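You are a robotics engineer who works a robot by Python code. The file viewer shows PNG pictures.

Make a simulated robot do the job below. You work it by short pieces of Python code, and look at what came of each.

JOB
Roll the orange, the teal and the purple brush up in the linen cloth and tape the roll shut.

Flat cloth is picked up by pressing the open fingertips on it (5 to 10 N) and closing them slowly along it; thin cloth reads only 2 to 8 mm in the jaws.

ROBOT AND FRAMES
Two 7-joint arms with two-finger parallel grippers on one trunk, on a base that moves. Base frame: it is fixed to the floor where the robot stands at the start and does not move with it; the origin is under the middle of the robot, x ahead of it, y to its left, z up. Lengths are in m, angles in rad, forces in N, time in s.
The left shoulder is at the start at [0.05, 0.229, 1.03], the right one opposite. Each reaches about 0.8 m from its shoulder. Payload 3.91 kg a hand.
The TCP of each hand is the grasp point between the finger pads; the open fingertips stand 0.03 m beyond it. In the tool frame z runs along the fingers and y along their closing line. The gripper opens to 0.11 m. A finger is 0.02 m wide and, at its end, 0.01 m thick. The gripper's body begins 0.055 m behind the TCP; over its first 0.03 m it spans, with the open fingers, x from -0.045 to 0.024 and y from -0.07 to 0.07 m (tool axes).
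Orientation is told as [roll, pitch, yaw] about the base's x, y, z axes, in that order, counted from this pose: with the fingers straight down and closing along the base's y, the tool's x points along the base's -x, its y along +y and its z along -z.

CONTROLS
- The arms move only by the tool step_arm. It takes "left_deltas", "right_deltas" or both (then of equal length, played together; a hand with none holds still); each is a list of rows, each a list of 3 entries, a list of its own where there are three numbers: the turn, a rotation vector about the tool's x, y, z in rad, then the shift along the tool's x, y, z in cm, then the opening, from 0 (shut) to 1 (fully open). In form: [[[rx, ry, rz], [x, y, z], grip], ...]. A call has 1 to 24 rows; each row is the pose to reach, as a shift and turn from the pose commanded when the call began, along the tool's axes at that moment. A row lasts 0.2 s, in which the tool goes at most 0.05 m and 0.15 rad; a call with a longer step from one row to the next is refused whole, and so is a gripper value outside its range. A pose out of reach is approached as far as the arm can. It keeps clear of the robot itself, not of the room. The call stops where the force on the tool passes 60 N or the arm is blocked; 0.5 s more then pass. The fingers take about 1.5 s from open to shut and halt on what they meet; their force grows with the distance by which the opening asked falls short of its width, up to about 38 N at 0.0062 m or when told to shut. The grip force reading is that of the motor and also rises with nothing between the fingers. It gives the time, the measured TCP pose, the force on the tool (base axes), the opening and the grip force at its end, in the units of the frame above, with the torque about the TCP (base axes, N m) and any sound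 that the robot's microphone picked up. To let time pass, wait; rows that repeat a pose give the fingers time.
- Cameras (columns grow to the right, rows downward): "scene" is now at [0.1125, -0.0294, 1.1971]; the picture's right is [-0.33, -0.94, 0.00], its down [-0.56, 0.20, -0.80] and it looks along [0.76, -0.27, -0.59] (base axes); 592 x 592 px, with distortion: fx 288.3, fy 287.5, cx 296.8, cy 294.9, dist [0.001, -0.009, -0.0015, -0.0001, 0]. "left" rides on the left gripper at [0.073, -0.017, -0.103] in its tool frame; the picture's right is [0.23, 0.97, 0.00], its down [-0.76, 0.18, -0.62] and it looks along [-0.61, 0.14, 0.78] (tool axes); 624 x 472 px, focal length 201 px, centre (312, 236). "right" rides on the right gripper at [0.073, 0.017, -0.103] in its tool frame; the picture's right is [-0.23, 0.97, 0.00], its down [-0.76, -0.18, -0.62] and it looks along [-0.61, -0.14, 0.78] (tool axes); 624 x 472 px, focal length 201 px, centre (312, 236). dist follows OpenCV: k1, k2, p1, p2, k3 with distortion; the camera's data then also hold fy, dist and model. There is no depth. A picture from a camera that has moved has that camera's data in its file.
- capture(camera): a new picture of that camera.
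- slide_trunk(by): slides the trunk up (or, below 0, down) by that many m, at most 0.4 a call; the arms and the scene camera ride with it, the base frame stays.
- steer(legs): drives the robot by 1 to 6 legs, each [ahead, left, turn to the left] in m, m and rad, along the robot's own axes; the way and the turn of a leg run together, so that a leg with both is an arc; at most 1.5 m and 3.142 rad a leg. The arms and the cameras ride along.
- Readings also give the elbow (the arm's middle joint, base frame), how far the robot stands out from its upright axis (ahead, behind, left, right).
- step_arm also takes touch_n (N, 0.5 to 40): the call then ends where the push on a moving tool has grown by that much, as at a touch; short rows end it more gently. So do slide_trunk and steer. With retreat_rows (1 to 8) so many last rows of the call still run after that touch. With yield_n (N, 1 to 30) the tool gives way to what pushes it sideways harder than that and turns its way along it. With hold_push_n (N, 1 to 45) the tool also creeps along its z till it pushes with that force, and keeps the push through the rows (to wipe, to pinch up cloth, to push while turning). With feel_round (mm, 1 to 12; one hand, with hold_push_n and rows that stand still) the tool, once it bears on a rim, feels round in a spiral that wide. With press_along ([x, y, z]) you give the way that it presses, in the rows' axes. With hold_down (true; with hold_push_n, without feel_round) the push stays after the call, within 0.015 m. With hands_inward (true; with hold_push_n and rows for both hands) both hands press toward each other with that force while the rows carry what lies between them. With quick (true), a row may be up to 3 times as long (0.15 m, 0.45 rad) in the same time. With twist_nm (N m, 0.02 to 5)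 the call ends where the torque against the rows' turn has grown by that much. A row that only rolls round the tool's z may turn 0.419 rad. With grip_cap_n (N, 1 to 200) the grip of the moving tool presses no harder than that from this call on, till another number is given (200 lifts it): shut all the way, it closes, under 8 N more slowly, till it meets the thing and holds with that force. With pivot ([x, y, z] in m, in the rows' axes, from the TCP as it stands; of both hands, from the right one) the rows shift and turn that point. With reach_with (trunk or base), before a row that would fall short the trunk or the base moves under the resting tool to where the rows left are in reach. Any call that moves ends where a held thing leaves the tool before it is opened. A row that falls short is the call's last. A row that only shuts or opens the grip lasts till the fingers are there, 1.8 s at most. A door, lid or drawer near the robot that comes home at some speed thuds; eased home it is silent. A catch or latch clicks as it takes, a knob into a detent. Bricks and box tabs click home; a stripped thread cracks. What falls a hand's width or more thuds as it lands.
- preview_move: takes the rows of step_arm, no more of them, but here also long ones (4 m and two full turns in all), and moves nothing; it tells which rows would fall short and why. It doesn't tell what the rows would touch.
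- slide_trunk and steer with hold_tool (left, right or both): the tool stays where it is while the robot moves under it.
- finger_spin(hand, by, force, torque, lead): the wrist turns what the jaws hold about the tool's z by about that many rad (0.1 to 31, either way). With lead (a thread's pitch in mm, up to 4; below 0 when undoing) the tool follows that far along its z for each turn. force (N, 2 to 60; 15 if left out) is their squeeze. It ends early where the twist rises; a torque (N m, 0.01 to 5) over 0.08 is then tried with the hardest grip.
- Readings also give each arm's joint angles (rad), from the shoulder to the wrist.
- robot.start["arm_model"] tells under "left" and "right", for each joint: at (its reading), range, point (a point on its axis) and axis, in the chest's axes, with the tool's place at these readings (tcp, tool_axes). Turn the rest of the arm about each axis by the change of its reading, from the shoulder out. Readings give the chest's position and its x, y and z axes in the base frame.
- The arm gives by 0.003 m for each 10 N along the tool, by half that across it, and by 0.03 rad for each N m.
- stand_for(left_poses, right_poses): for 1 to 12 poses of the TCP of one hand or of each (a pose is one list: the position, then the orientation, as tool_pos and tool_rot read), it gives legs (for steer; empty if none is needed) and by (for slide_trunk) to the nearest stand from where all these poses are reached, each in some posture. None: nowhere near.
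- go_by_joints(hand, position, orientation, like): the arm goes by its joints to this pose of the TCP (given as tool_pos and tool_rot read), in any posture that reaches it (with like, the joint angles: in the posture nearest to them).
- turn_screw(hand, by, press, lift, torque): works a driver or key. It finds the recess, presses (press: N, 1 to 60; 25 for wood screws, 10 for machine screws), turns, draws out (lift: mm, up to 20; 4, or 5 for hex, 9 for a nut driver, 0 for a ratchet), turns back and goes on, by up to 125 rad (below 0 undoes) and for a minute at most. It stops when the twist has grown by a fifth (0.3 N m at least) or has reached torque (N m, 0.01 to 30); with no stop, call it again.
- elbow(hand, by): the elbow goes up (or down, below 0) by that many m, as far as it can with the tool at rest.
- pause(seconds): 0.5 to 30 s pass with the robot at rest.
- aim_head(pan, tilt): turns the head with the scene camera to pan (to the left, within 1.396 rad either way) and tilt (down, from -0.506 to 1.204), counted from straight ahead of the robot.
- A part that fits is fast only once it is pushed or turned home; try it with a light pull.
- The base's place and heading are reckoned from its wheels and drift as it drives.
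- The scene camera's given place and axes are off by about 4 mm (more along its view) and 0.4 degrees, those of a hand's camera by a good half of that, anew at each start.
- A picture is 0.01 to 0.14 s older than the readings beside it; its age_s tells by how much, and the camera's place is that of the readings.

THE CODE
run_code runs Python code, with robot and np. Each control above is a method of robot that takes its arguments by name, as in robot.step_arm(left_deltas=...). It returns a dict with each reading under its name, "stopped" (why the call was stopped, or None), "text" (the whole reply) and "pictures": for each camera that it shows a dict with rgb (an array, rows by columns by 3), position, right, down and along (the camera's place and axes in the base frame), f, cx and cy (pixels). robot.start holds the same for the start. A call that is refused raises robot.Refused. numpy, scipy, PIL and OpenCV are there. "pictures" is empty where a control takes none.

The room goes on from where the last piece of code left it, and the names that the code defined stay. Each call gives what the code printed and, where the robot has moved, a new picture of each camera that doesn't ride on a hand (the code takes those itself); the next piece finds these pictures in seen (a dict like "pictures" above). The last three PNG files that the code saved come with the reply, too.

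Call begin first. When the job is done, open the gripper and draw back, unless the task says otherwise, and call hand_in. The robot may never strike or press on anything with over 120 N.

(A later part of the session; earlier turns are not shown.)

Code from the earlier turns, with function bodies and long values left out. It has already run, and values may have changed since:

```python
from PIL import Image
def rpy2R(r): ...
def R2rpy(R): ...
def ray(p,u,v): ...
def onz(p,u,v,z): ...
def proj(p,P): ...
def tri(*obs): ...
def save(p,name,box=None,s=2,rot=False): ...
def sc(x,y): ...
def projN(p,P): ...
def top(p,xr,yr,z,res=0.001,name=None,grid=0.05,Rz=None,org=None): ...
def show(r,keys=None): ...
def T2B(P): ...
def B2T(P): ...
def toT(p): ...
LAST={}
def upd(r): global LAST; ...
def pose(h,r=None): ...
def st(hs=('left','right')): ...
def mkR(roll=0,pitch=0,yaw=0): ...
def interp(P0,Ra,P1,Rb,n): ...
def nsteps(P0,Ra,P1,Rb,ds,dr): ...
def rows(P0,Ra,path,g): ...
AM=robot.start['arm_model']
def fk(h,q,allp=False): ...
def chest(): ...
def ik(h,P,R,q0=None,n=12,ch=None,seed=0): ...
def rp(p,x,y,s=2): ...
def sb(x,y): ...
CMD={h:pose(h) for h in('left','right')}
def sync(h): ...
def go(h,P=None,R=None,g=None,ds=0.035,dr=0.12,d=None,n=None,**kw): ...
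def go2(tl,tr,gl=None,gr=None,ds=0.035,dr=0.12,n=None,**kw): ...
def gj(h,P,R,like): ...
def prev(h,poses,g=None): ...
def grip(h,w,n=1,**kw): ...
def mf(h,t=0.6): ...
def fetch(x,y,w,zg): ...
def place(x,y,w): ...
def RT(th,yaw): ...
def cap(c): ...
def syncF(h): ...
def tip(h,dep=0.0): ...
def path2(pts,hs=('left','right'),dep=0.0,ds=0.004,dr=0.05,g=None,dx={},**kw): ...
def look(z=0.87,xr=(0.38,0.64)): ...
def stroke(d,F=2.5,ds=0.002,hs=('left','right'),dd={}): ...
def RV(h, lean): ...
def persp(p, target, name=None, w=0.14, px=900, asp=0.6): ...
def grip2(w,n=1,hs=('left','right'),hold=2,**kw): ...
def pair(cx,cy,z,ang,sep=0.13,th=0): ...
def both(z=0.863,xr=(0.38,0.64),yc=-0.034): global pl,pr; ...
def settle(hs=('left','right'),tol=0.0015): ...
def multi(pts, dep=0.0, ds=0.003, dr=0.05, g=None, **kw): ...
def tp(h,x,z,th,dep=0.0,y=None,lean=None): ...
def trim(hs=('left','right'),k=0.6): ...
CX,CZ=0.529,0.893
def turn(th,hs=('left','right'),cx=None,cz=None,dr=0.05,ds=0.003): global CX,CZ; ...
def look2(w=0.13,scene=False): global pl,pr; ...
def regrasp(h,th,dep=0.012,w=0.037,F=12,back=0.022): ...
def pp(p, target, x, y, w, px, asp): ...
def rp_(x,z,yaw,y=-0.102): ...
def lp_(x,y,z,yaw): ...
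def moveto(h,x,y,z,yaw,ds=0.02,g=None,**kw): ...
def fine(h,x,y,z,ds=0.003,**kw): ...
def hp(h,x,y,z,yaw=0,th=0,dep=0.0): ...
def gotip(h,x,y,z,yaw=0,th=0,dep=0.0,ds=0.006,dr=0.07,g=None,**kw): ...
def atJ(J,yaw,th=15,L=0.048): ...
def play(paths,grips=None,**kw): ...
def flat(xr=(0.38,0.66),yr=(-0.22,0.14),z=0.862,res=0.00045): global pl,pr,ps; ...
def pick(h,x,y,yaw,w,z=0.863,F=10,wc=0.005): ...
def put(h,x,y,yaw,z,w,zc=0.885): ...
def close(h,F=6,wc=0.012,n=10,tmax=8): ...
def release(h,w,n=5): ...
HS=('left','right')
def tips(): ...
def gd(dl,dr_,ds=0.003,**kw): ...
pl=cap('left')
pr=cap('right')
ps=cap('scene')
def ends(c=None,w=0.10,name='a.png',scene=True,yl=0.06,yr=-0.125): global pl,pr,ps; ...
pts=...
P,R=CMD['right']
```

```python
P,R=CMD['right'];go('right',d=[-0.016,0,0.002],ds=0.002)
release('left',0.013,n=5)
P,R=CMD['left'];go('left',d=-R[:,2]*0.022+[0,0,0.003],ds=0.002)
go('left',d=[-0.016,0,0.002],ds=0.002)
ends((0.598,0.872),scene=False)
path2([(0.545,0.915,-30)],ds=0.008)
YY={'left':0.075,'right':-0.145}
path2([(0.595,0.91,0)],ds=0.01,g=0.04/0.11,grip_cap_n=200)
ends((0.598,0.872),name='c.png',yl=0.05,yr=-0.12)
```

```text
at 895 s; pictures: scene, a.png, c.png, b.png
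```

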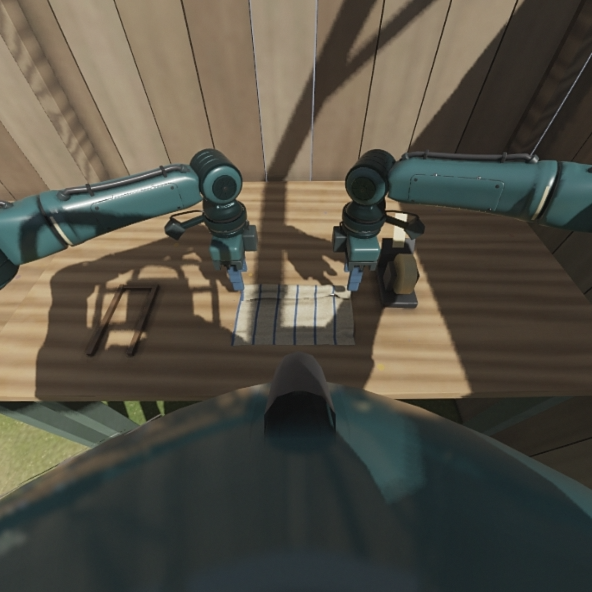

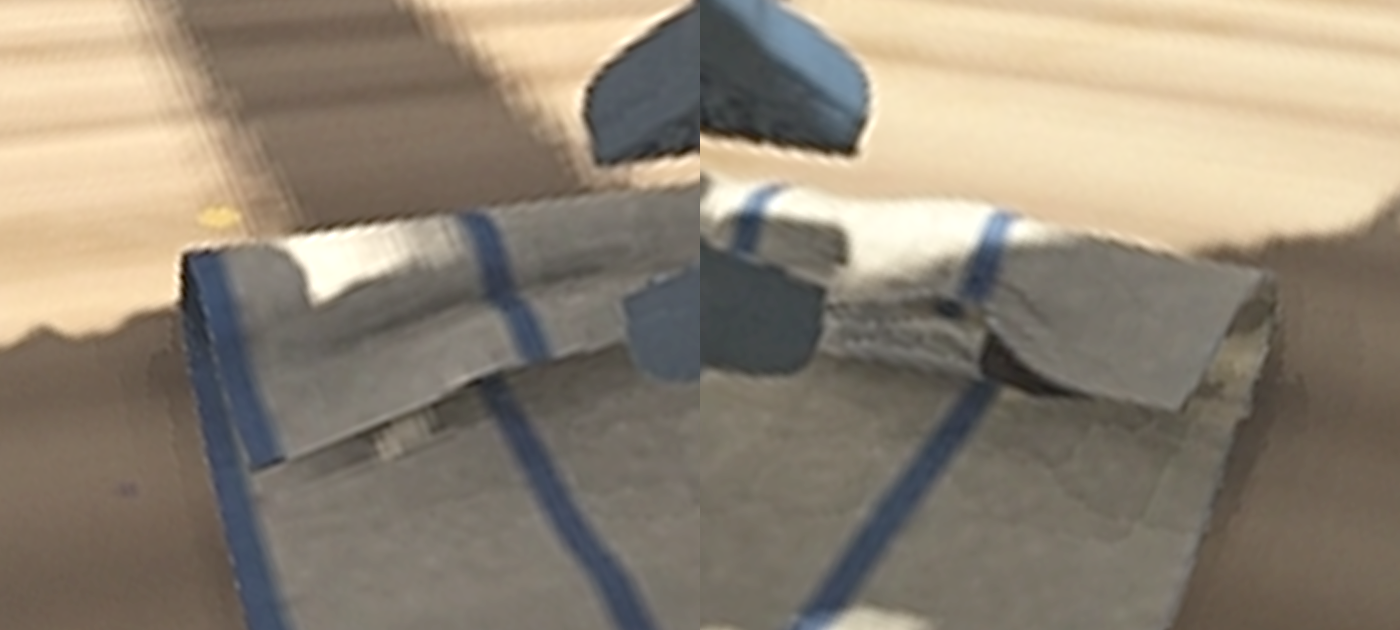

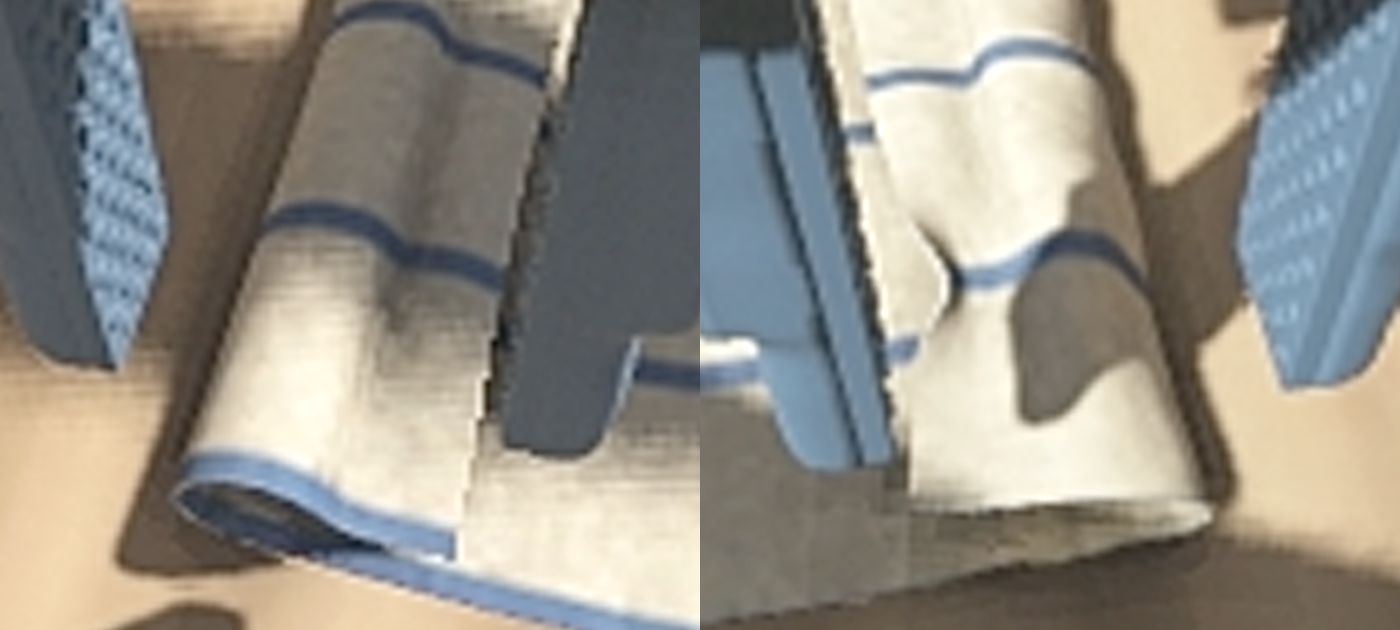

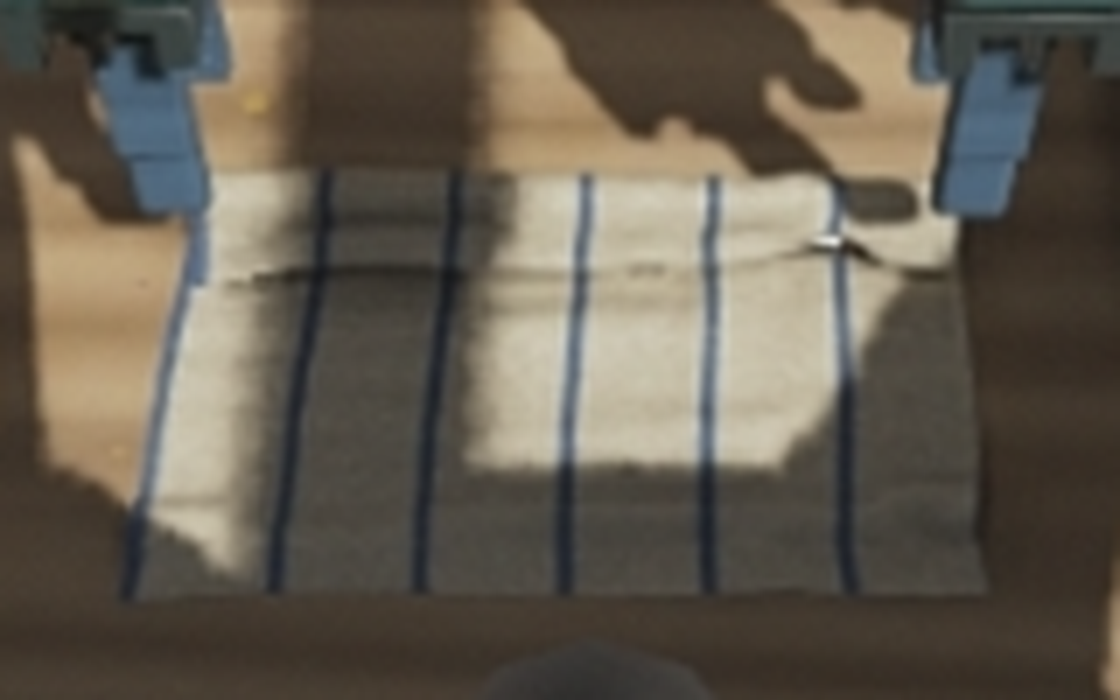

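```python
pl=cap('left');pr=cap('right');ps=cap('scene')
rows_=[]
for z in (0.864,0.872):
    a0=top(pl,(0.56,0.63),(-0.035,0.095),z,res=0.0002,grid=0.01);b0=top(pr,(0.56,0.63),(-0.165,-0.035),z,res=0.0002,grid=0.01)
    rows_.append(np.hstack([a0,b0]))
rows_.append(top(ps,(0.56,0.63),(-0.165,0.095),0.864,res=0.0002,grid=0.01)[:,:rows_[0].shape[1]])
w=min(r.shape[1] for r in rows_)
Image.fromarray(np.vstack([r[:,:w] for r in rows_])).save('a.png')
print(LAST.keys())
```

```text
dict_keys(['stopped', 'text', 'time', 'left_tool_pos', 'left_tool_rot', 'left_force', 'left_mean force', 'left_moment', 'left_opening', 'left_gripper_force', 'left_joint angles', 'left_elbow', 'right_tool_pos', 'right_tool_rot', 'right_force', 'right_mean force', 'right_moment', 'right_opening', 'right_gripper_force', 'right_joint angles', 'right_elbow', 'trunk travel left (down, up)', 'robot x, y, heading', 'stands out', 'chest position', 'chest axes', 'head pan, tilt', "left joints allow a turn about the tool's z of", "right joints allow a turn about the tool's z of", 'stopped in row 16 (left hand)', 'stopped in row 6 (left hand)', 'stopped in row 2 (left hand)', 'right_still pressing with', 'stopped in row 9 (left hand)', 'left hand out of reach, approached as far as the arm can', 'stopped in row 5 (right hand)', 'stopped in row 5 (left hand)', 'stopped in row 3 (left hand)'])
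at 895 s; pictures: a.png
```

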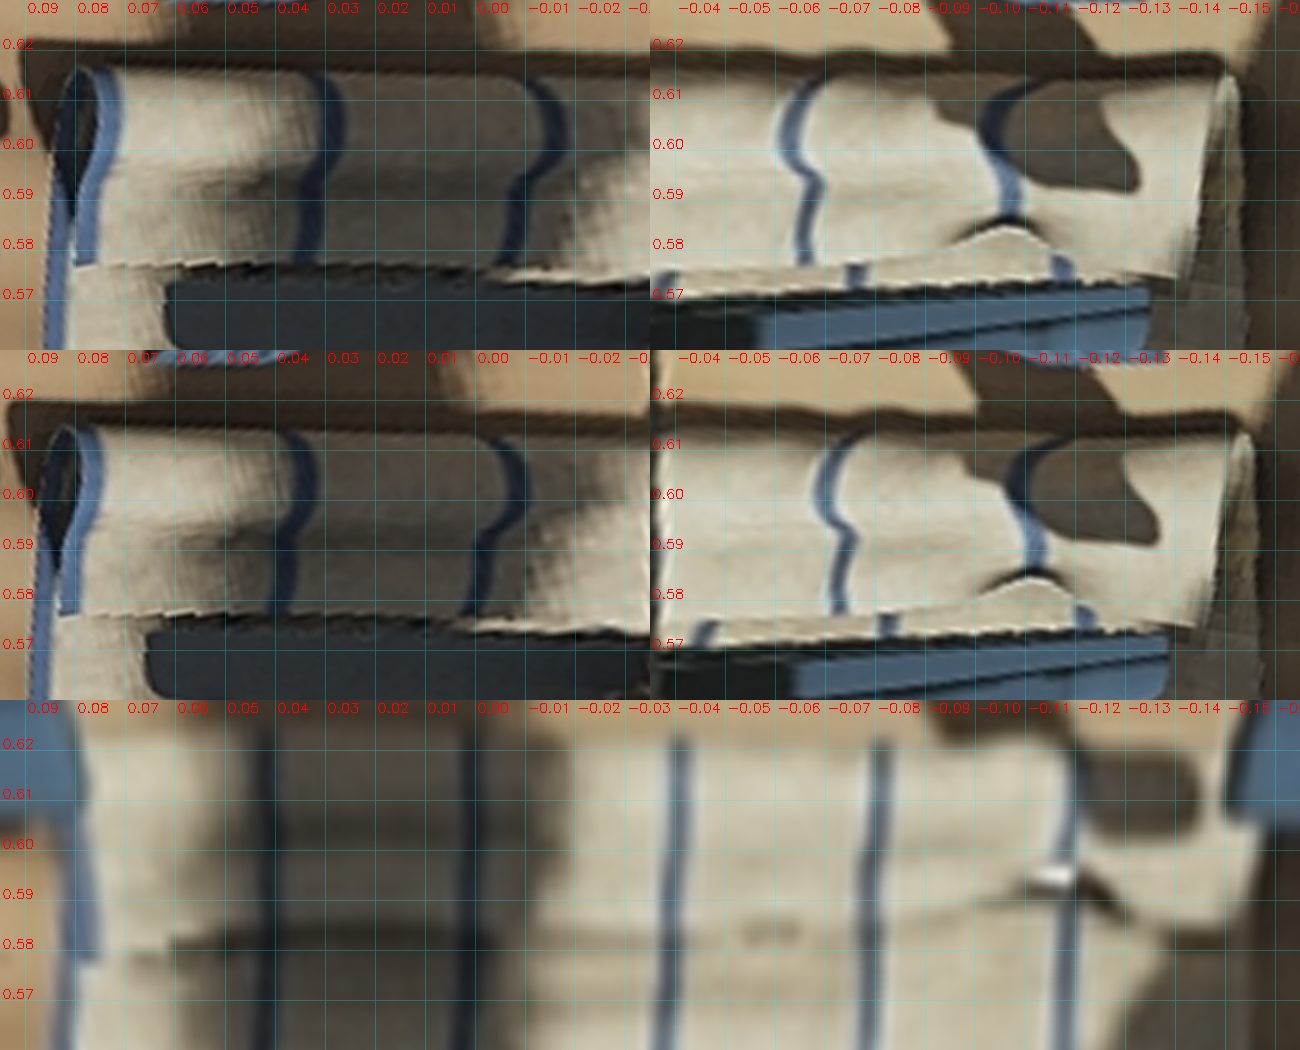

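```python
YY={'left':-0.012,'right':-0.058};LEAN=10
for h,ths in (('right',(-55,-60,-65,55,60)),('left',(50,55,60,-60))):
    for th in ths:
        for x in (0.58,0.54):
            P,R=tp(h,x,0.887,th,0.008)
            s=ik(h,P,R,q0=np.array(LAST[h+'_joint angles']))
            print(h,th,x,[(o[0].tolist(),o[1],o[2].tolist()) for o in s])
print(prev('left',[tp('left',0.58,0.93,20,0.008,y=0.03),tp('left',0.58,0.887,55,0.008)])[:700])
print(prev('right',[tp('right',0.60,0.87,0,0.008),tp('right',0.58,0.887,-60,0.008)])[:700])
print(AM['left']['range'])
```

```text
right -55 0.58 [([0.65, 0.44, -1.29, 1.97, -0.14, -1.3, -0.25], 0.54, [0.33, -0.38, 0.98])]
right -55 0.54 [([0.23, 0.31, -0.96, 2.08, -0.34, -1.27, -0.6], 0.44, [0.23, -0.35, 0.92])]
right -60 0.58 [([0.48, 0.4, -1.16, 1.96, -0.31, -1.22, -0.34], 0.55, [0.29, -0.37, 0.95])]
right -60 0.54 [([0.31, 0.38, -1.09, 2.06, -0.43, -1.25, -0.43], 0.45, [0.25, -0.37, 0.93])]
right -65 0.58 [([0.45, 0.41, -1.18, 1.94, -0.45, -1.17, -0.29], 0.57, [0.28, -0.37, 0.95])]
right -65 0.54 [([0.23, 0.37, -1.06, 2.04, -0.57, -1.16, -0.43], 0.47, [0.23, -0.36, 0.92])]
right 55 0.58 []
right 55 0.54 []
right 60 0.58 []
right 60 0.54 []
left 50 0.58 []
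left 50 0.54 [([1.24, -0.06, -1.56, 0.44, 2.01, -1.95, -0.93], 0.06, [0.44, 0.15, 1.11])]
left 55 0.58 []
left 55 0.54 []
left 60 0.58 []
left 60 0.54 []
left -60 0.58 [([0.35, 0.37, -1.01, 1.98, -0.34, -1.17, -0.49], 0.54, [0.26, 0.29, 0.93])]
left -60 0.54 [([0.21, 0.36, -0.99, 2.08, -0.44, -1.2, -0.53], 0.43, [0.22, 0.28, 0.92])]
left hand would fall short: row 2 (row 2: the arm is stretched; short by 0.024 m and 0.227 rad; no clear posture reaches the last pose from here; it does with the base 0.1 m ahead and 0.0 to the left; with reach_with the robot looks for a place from which the rows are in reach)
every row is in reach
[[-1.15192, 2.96706], [-0.40143, 2.56563], [-2.56563, 2.56563], [0.03491, 2.51327], [-2.86234, 2.86234], [-2.00713, 2.00713], [-3.00197, 3.00197]]
at 895 s; pictures: scene
```

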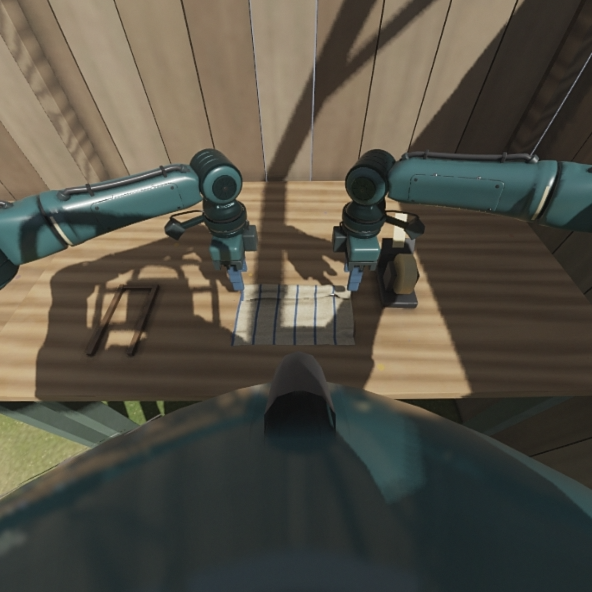

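```python
c,C=chest();print(c)
for dz in (0.0,0.06):
  for ln in (10,25):
    for x in (0.58,0.55,0.52):
        q=np.array(LAST['left_joint angles']);best=None
        for th in range(20,75,5):
            P,R=tp('left',x,0.887,th,0.008,lean=ln)
            s=ik('left',P,R,q0=q,ch=(c+[0,0,dz],C))
            if not s or s[0][1]<0.05: break
            q=s[0][0];best=(th,q.tolist(),s[0][1])
        print(dz,ln,x,best)
print(LAST['stands out'],LAST['trunk travel left (down, up)'])
```

```text
[ 0.09955264 -0.03918267  1.2074    ]
0.0 10 0.58 (40, [1.28, -0.13, -1.46, 0.3, 1.81, -1.88, -1.05], 0.12)
0.0 10 0.55 (45, [1.27, -0.01, -1.58, 0.55, 2.0, -1.87, -0.91], 0.14)
0.0 10 0.52 (50, [1.25, 0.06, -1.62, 0.71, 2.09, -1.86, -0.81], 0.15)
0.0 25 0.58 (45, [1.21, 0.0, -1.35, 0.4, 1.95, -1.83, -0.99], 0.18)
0.0 25 0.55 (55, [1.17, -0.0, -1.36, 0.39, 2.03, -1.93, -0.92], 0.08)
0.0 25 0.52 (60, [1.13, 0.11, -1.43, 0.63, 2.16, -1.88, -0.78], 0.12)
0.06 10 0.58 (35, [1.18, -0.15, -1.38, 0.25, 1.63, -1.75, -1.12], 0.22)
0.06 10 0.55 (40, [1.17, -0.04, -1.52, 0.49, 1.83, -1.75, -0.98], 0.25)
0.06 10 0.52 (50, [1.12, -0.1, -1.5, 0.36, 1.87, -1.88, -1.01], 0.12)
0.06 25 0.58 (40, [1.13, -0.07, -1.22, 0.25, 1.73, -1.74, -1.15], 0.21)
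0.06 25 0.55 (45, [1.09, 0.06, -1.37, 0.52, 1.92, -1.72, -0.99], 0.29)
0.06 25 0.52 (55, [1.05, 0.03, -1.37, 0.45, 1.99, -1.83, -0.95], 0.18)
[0.553, 0.295, 0.425, 0.42] [-0.43, 0.073]
at 895 s; pictures: none, as the robot has not moved
```

```python
sync('left');sync('right')
go2(*pair(0.497,-0.035,0.90,0,0.15),gl=0.008/0.11,gr=0.008/0.11,ds=0.02,grip_cap_n=200);settle();trim(k=0.7)
go2(*pair(0.497,-0.035,0.868,0,0.15),ds=0.006)
play({h:[CMD[h]]*10 for h in HS},hold_push_n=2.5)
for h in HS: syncF(h)
print(tips())
grip2(0.028,n=8,hold_push_n=2.5)
for h in HS: syncF(h)
stroke(-0.064,F=2.5,ds=0.0025)
print(tips())
gd([0,0,0.04],[0,0,0.04],ds=0.008);sync('left');sync('right')
YY={'left':0.075,'right':-0.145};LEAN=0
path2([(0.53,0.915,0)],ds=0.015,g=0.06/0.11);settle()
pl=cap('left');pr=cap('right');ps=cap('scene')
a0=top(pl,(0.40,0.57),(-0.035,0.095),0.868,res=0.0002,grid=0.01);b0=top(pr,(0.40,0.57),(-0.165,-0.035),0.868,res=0.0002,grid=0.01)
Image.fromarray(np.hstack([a0,b0])).save('a.png')
```

```text
{'left': array([0.4963, 0.0402, 0.8609]), 'right': array([ 0.4961, -0.1096,  0.8615])}
{'left': array([0.4326, 0.0405, 0.8616]), 'right': array([ 0.4316, -0.1106,  0.8604])}
at 914 s; pictures: scene, a.png
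```

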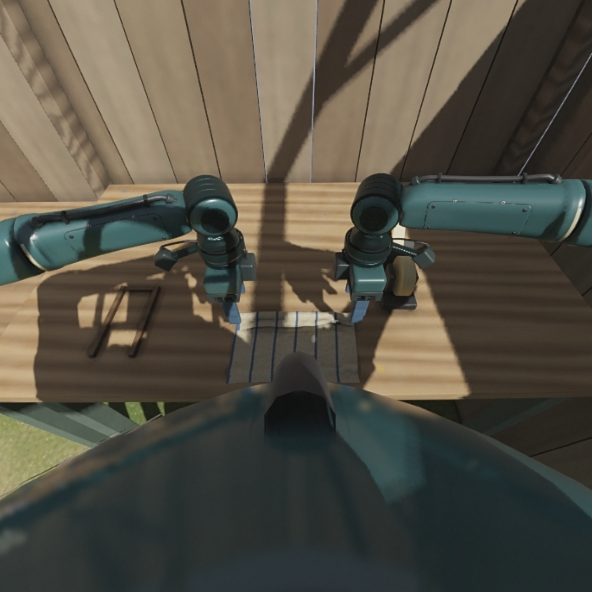

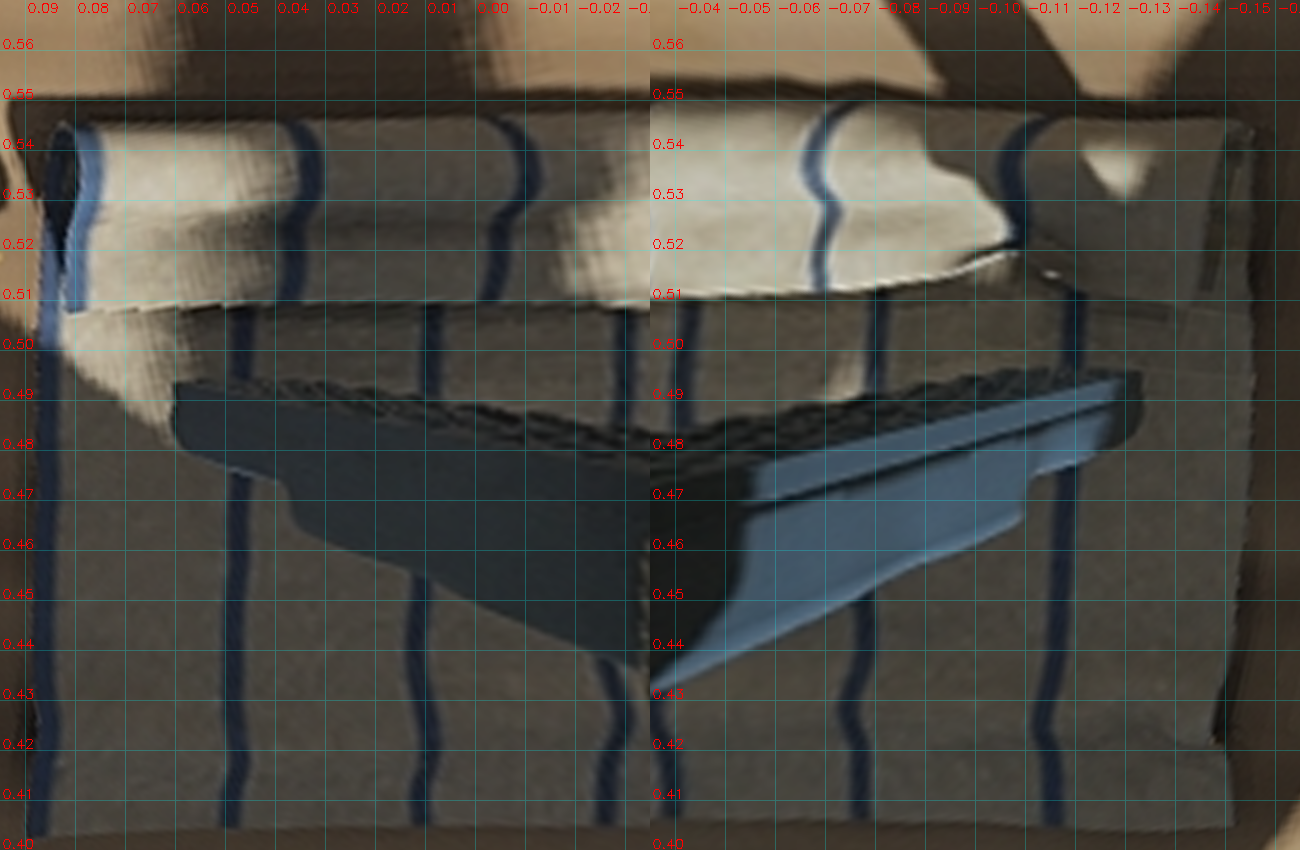

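```python
def gt(h,x,y,z,th,lean,dep=0.0,ds=0.008,dr=0.07,g=None,**kw):
    P,R=tp(h,x,z,th,dep,y=y,lean=lean);o=np.array([0,0,0.03-dep]);P0,R0=CMD[h]
    n=nsteps(P0+R0@o,R0,P+R@o,R,ds,dr)
    return play({h:[(p-r@o,r) for p,r in interp(P0+R0@o,R0,P+R@o,R,n)]},{h:None if g is None else g/0.11},**kw)
gt('left',0.535,0.085,0.915,0,45,g=0.08,ds=0.015,dr=0.1)
gt('right',0.5365,-0.056,0.895,0,10,g=0.034,ds=0.015);settle();trim(['right'],0.7)
e=np.array([0.5365,-0.056,0.884])-tip('right');go('right',d=e*[0.7,0.5,1],ds=0.004);print(tip('right'))
def view(c=None,w=0.10,yl=0.0,yr=-0.11,wl=None,scene=True):
    global pl,pr,ps
    c=c or (CX,CZ)
    pl=cap('left');pr=cap('right')
    a=persp(pl,[c[0],yl,c[1]],w=wl or w,px=700,asp=1.0);b=persp(pr,[c[0],yr,c[1]],w=w,px=700,asp=1.0)
    Image.fromarray(np.hstack([a,b])).save('a.png')
    if scene:
        ps=cap('scene');u,v=proj(ps,[c[0],-0.035,c[1]]).astype(int);save(ps,'b.png',(u-85,v-35,u+85,v+65),6.5)
view((0.535,0.87),yl=0.02,wl=0.13)
```

```text
[ 0.5375 -0.0554  0.884 ]
at 919 s; pictures: scene, a.png, b.png
```

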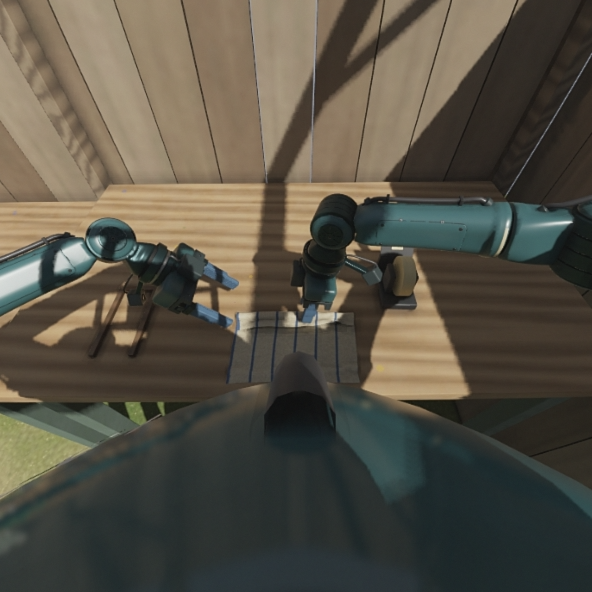

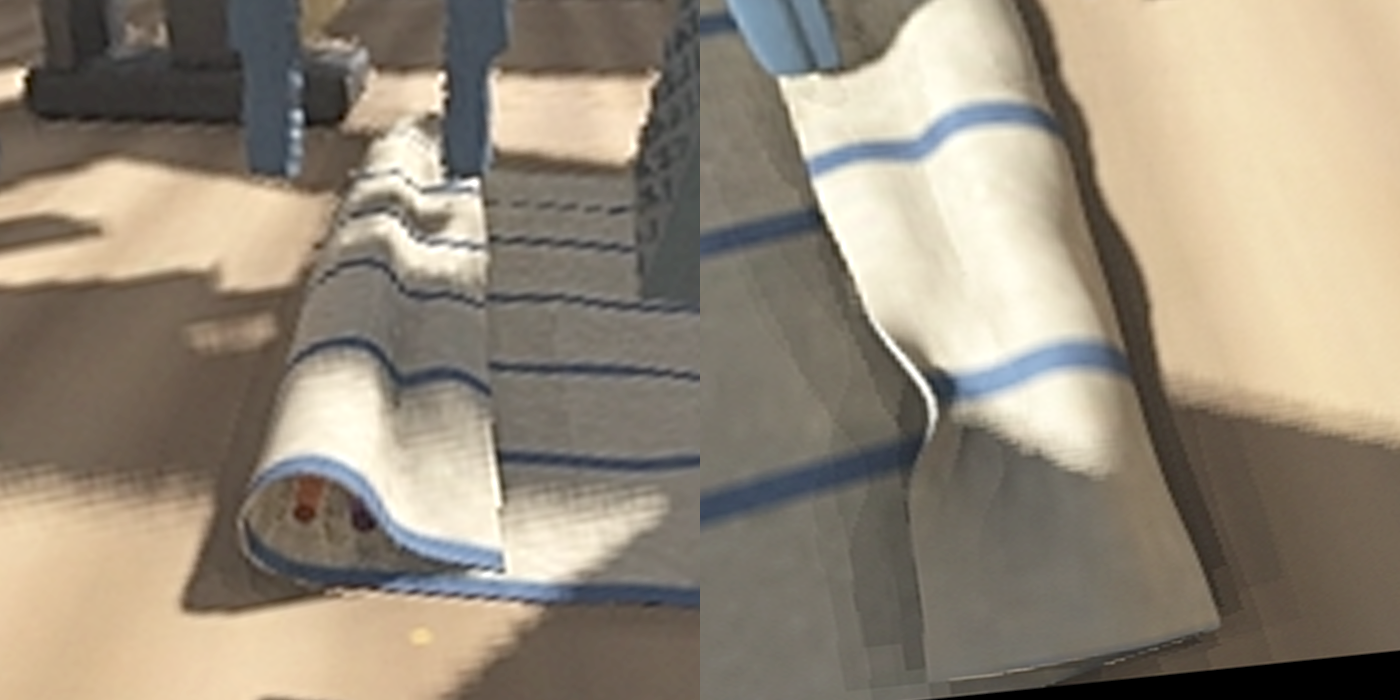

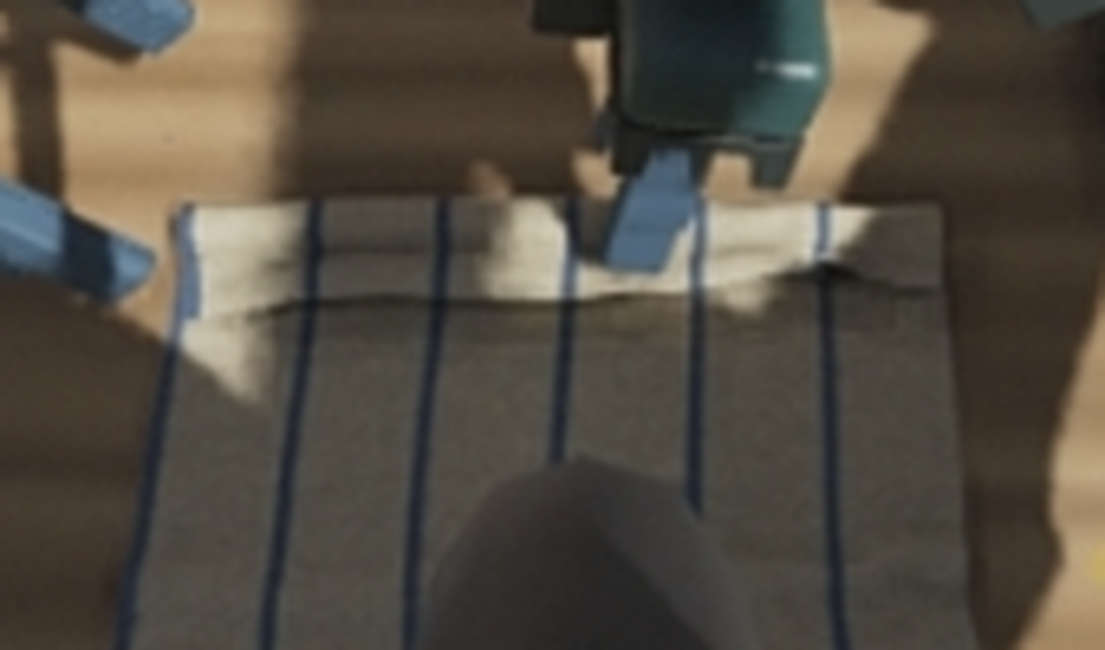

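```python
go('right',d=[0,0,0.870-tip('right')[2]],ds=0.002,touch_n=1.5);print(tip('right'))
go('right',d=[0,0,0.8650-tip('right')[2]],ds=0.001,touch_n=1.5);print(tip('right'),mf('right'))
view((0.535,0.87),yl=-0.04,wl=0.10,scene=False);os_=Image.open('a.png');os_.save('c.png')
```

```text
[ 0.5376 -0.0541  0.8682]
[ 0.5369 -0.0562  0.8664] [-0.37  0.01  0.63]
at 923 s; pictures: scene, a.png, c.png
```

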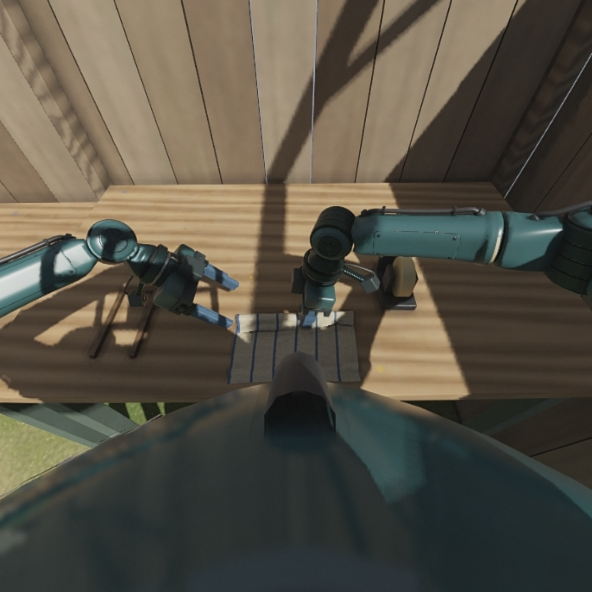

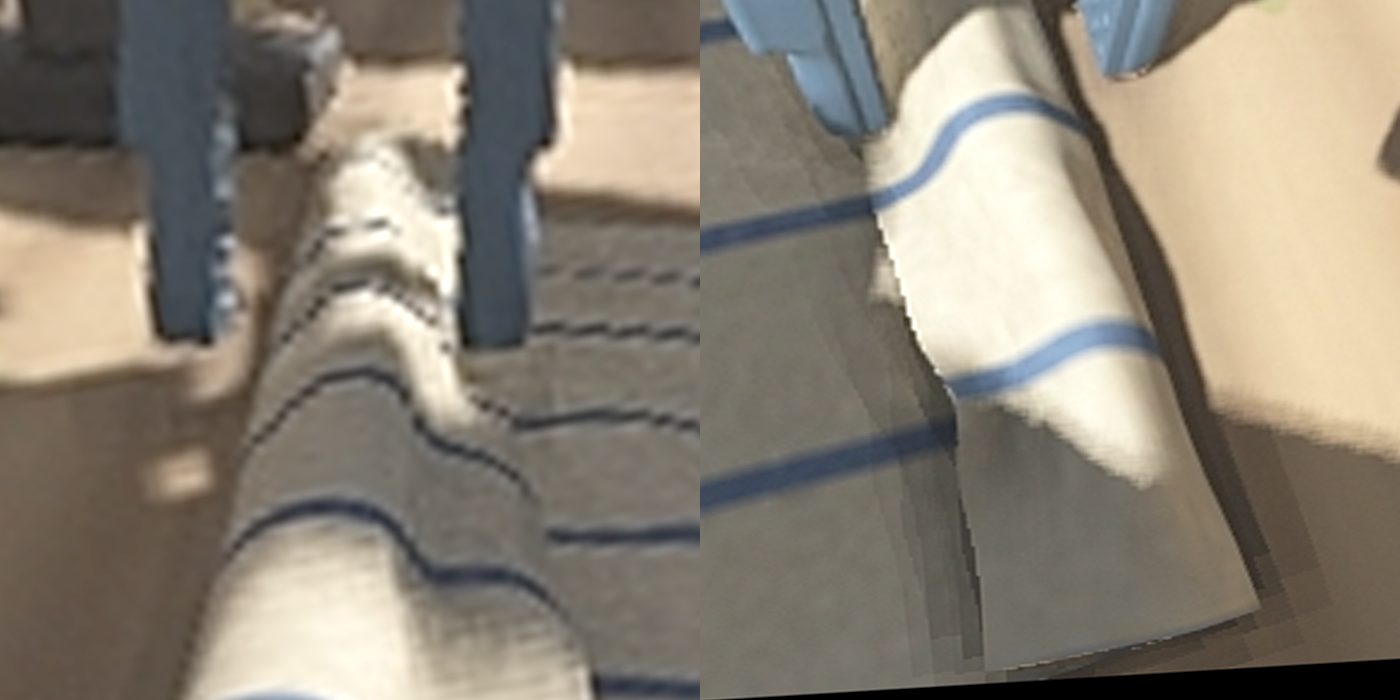

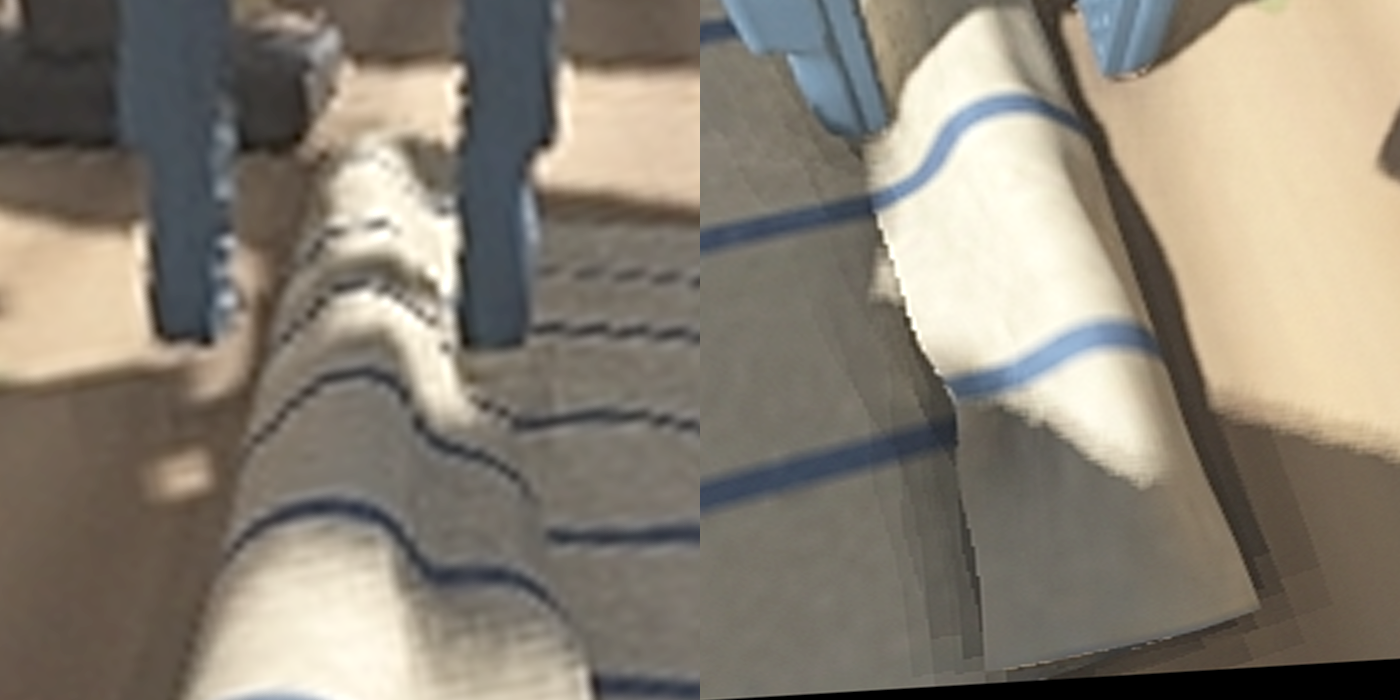

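```python
go('right',d=[0,0,-0.0018],ds=0.0006,touch_n=2);print(tip('right'),mf('right'))
P,R=CMD['right']
play({'right':[(P+[-0.003*k/8,0,0],R) for k in range(1,9)]},{'right':[(0.034-0.008*k/8)/0.11 for k in range(1,9)]},grip_cap_n=5)
settle(['right']);print(tip('right'),LAST['right_opening'],LAST['right_gripper_force'])
close('right',F=5,wc=0.017,n=6)
print(tip('right'))
view((0.535,0.87),yl=-0.04,wl=0.10)
```

```text
[ 0.5386 -0.0561  0.8649] [0.13 0.26 0.4 ]
[ 0.5343 -0.0551  0.8644] 0.0261 0.1
closed right 0.0224 3.3 [ 1.1 -0.4  0.6]
[ 0.5333 -0.0548  0.8644]
at 934 s; pictures: scene, a.png, b.png
```

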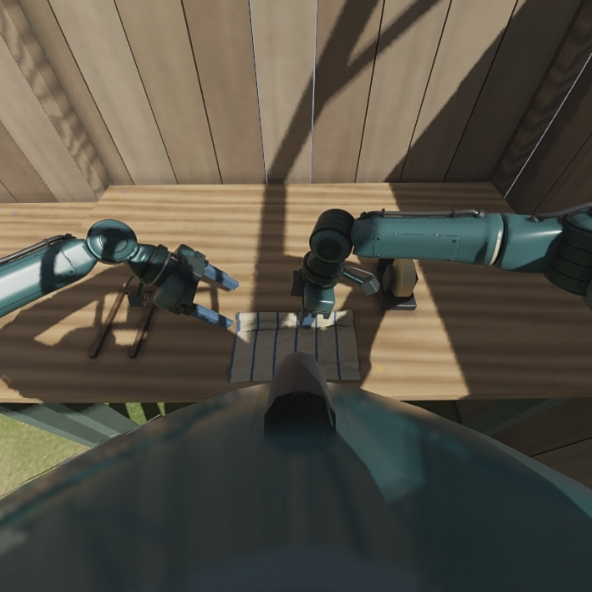

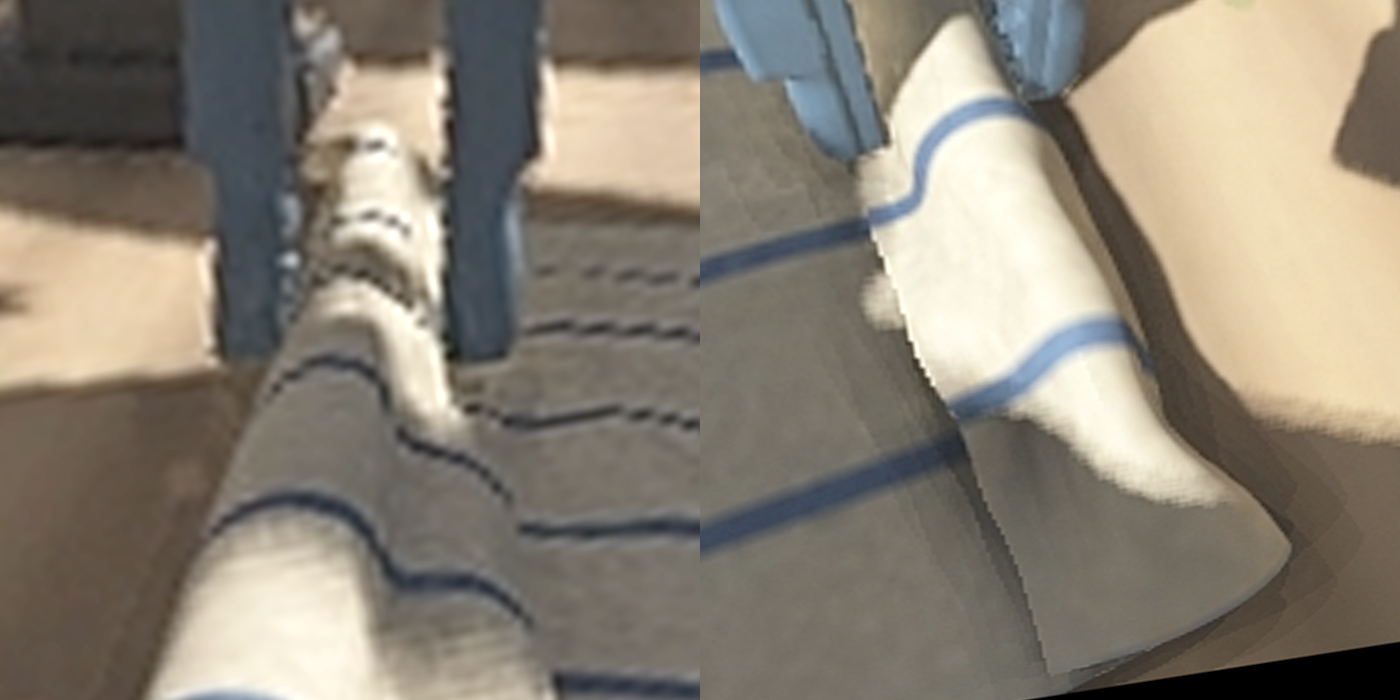

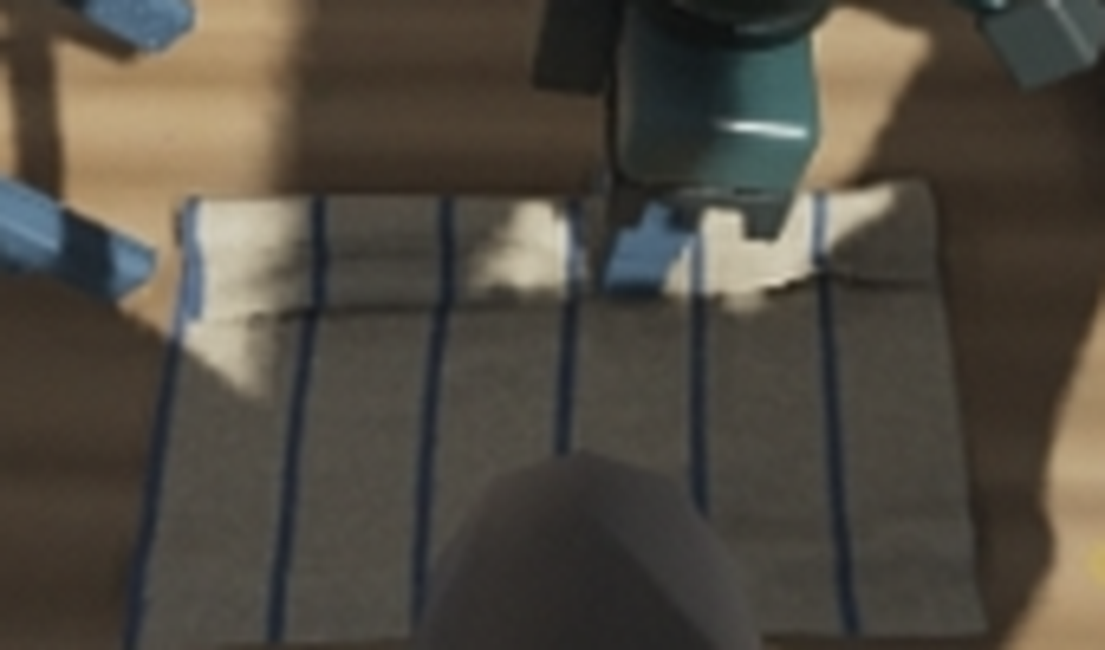

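```python
YY={'left':-0.012,'right':-0.055};LEAN=10
DEP={'left':0.008,'right':0.005}
print(tip('right',0.005))
CX,CZ=0.5333,0.8695;THH={'left':0,'right':0}
turn(-8,['right'],0.532,0.876,dr=0.04,ds=0.0015)
turn(-30,['right'],0.527,0.882,dr=0.04,ds=0.0015)
print(tip('right',0.005),LAST['right_opening'],LAST['right_gripper_force'])
view(yl=0.02,wl=0.13)
```

```text
[ 0.5333 -0.0556  0.8694]
[ 0.5267 -0.0541  0.8816] 0.0207 4.3
at 938 s; pictures: scene, a.png, b.png
```

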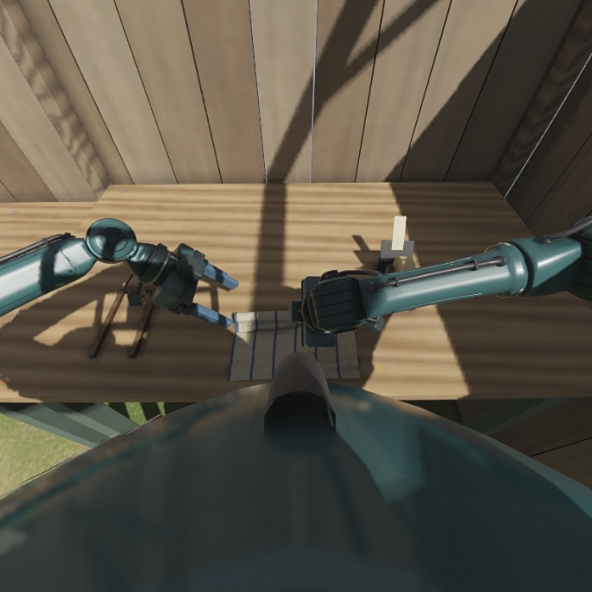

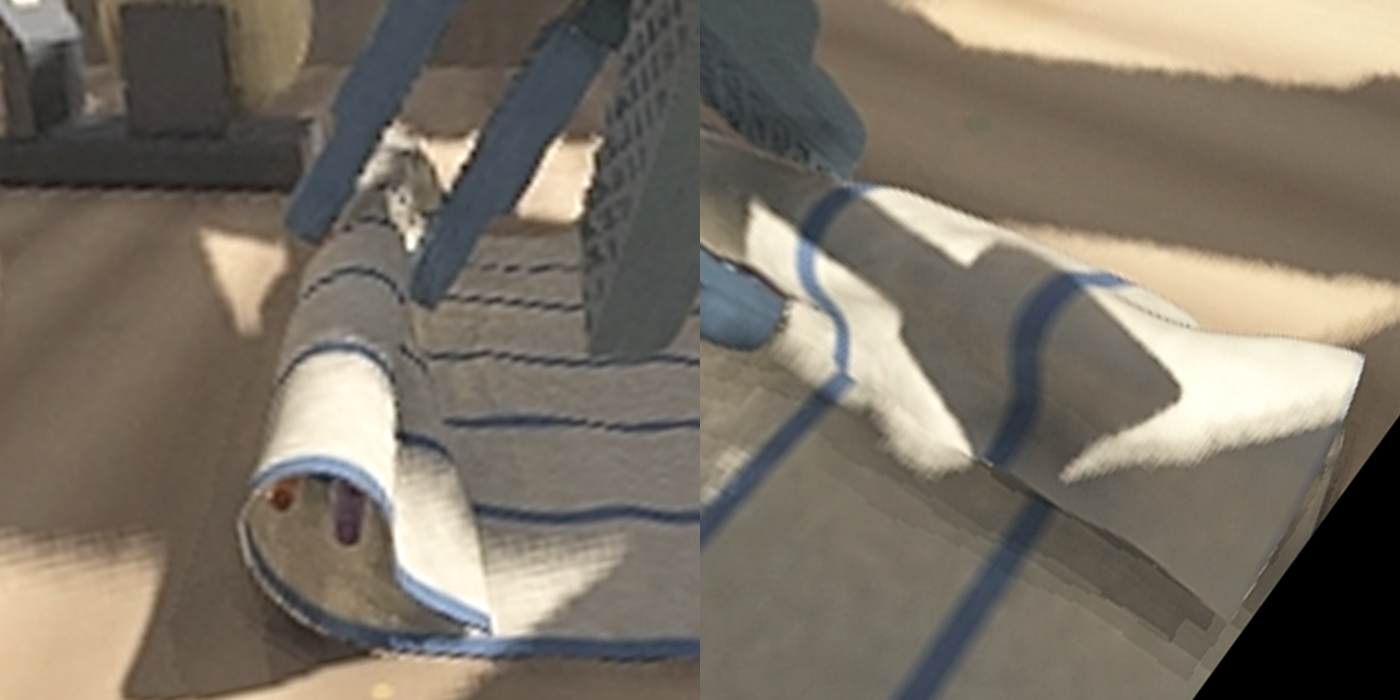

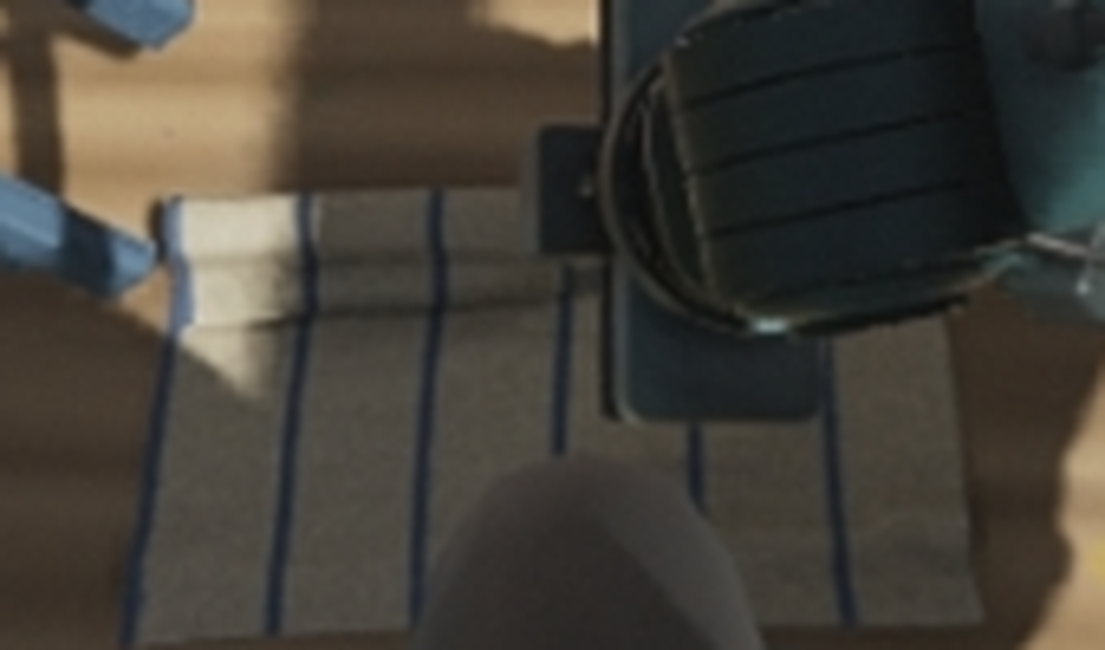

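```python
turn(-45,['right'],0.526,0.893,dr=0.04,ds=0.0015)
turn(-62,['right'],0.526,0.902,dr=0.04,ds=0.0015)
print(tip('right',0.005),LAST['right_opening'],LAST['right_gripper_force'],mf('right'))
view((CX,CZ-0.01),yl=0.02,wl=0.13)
```

```text
[ 0.5263 -0.0552  0.902 ] 0.0207 4.2 [-0.03  0.3  -0.46]
at 943 s; pictures: scene, a.png, b.png
```

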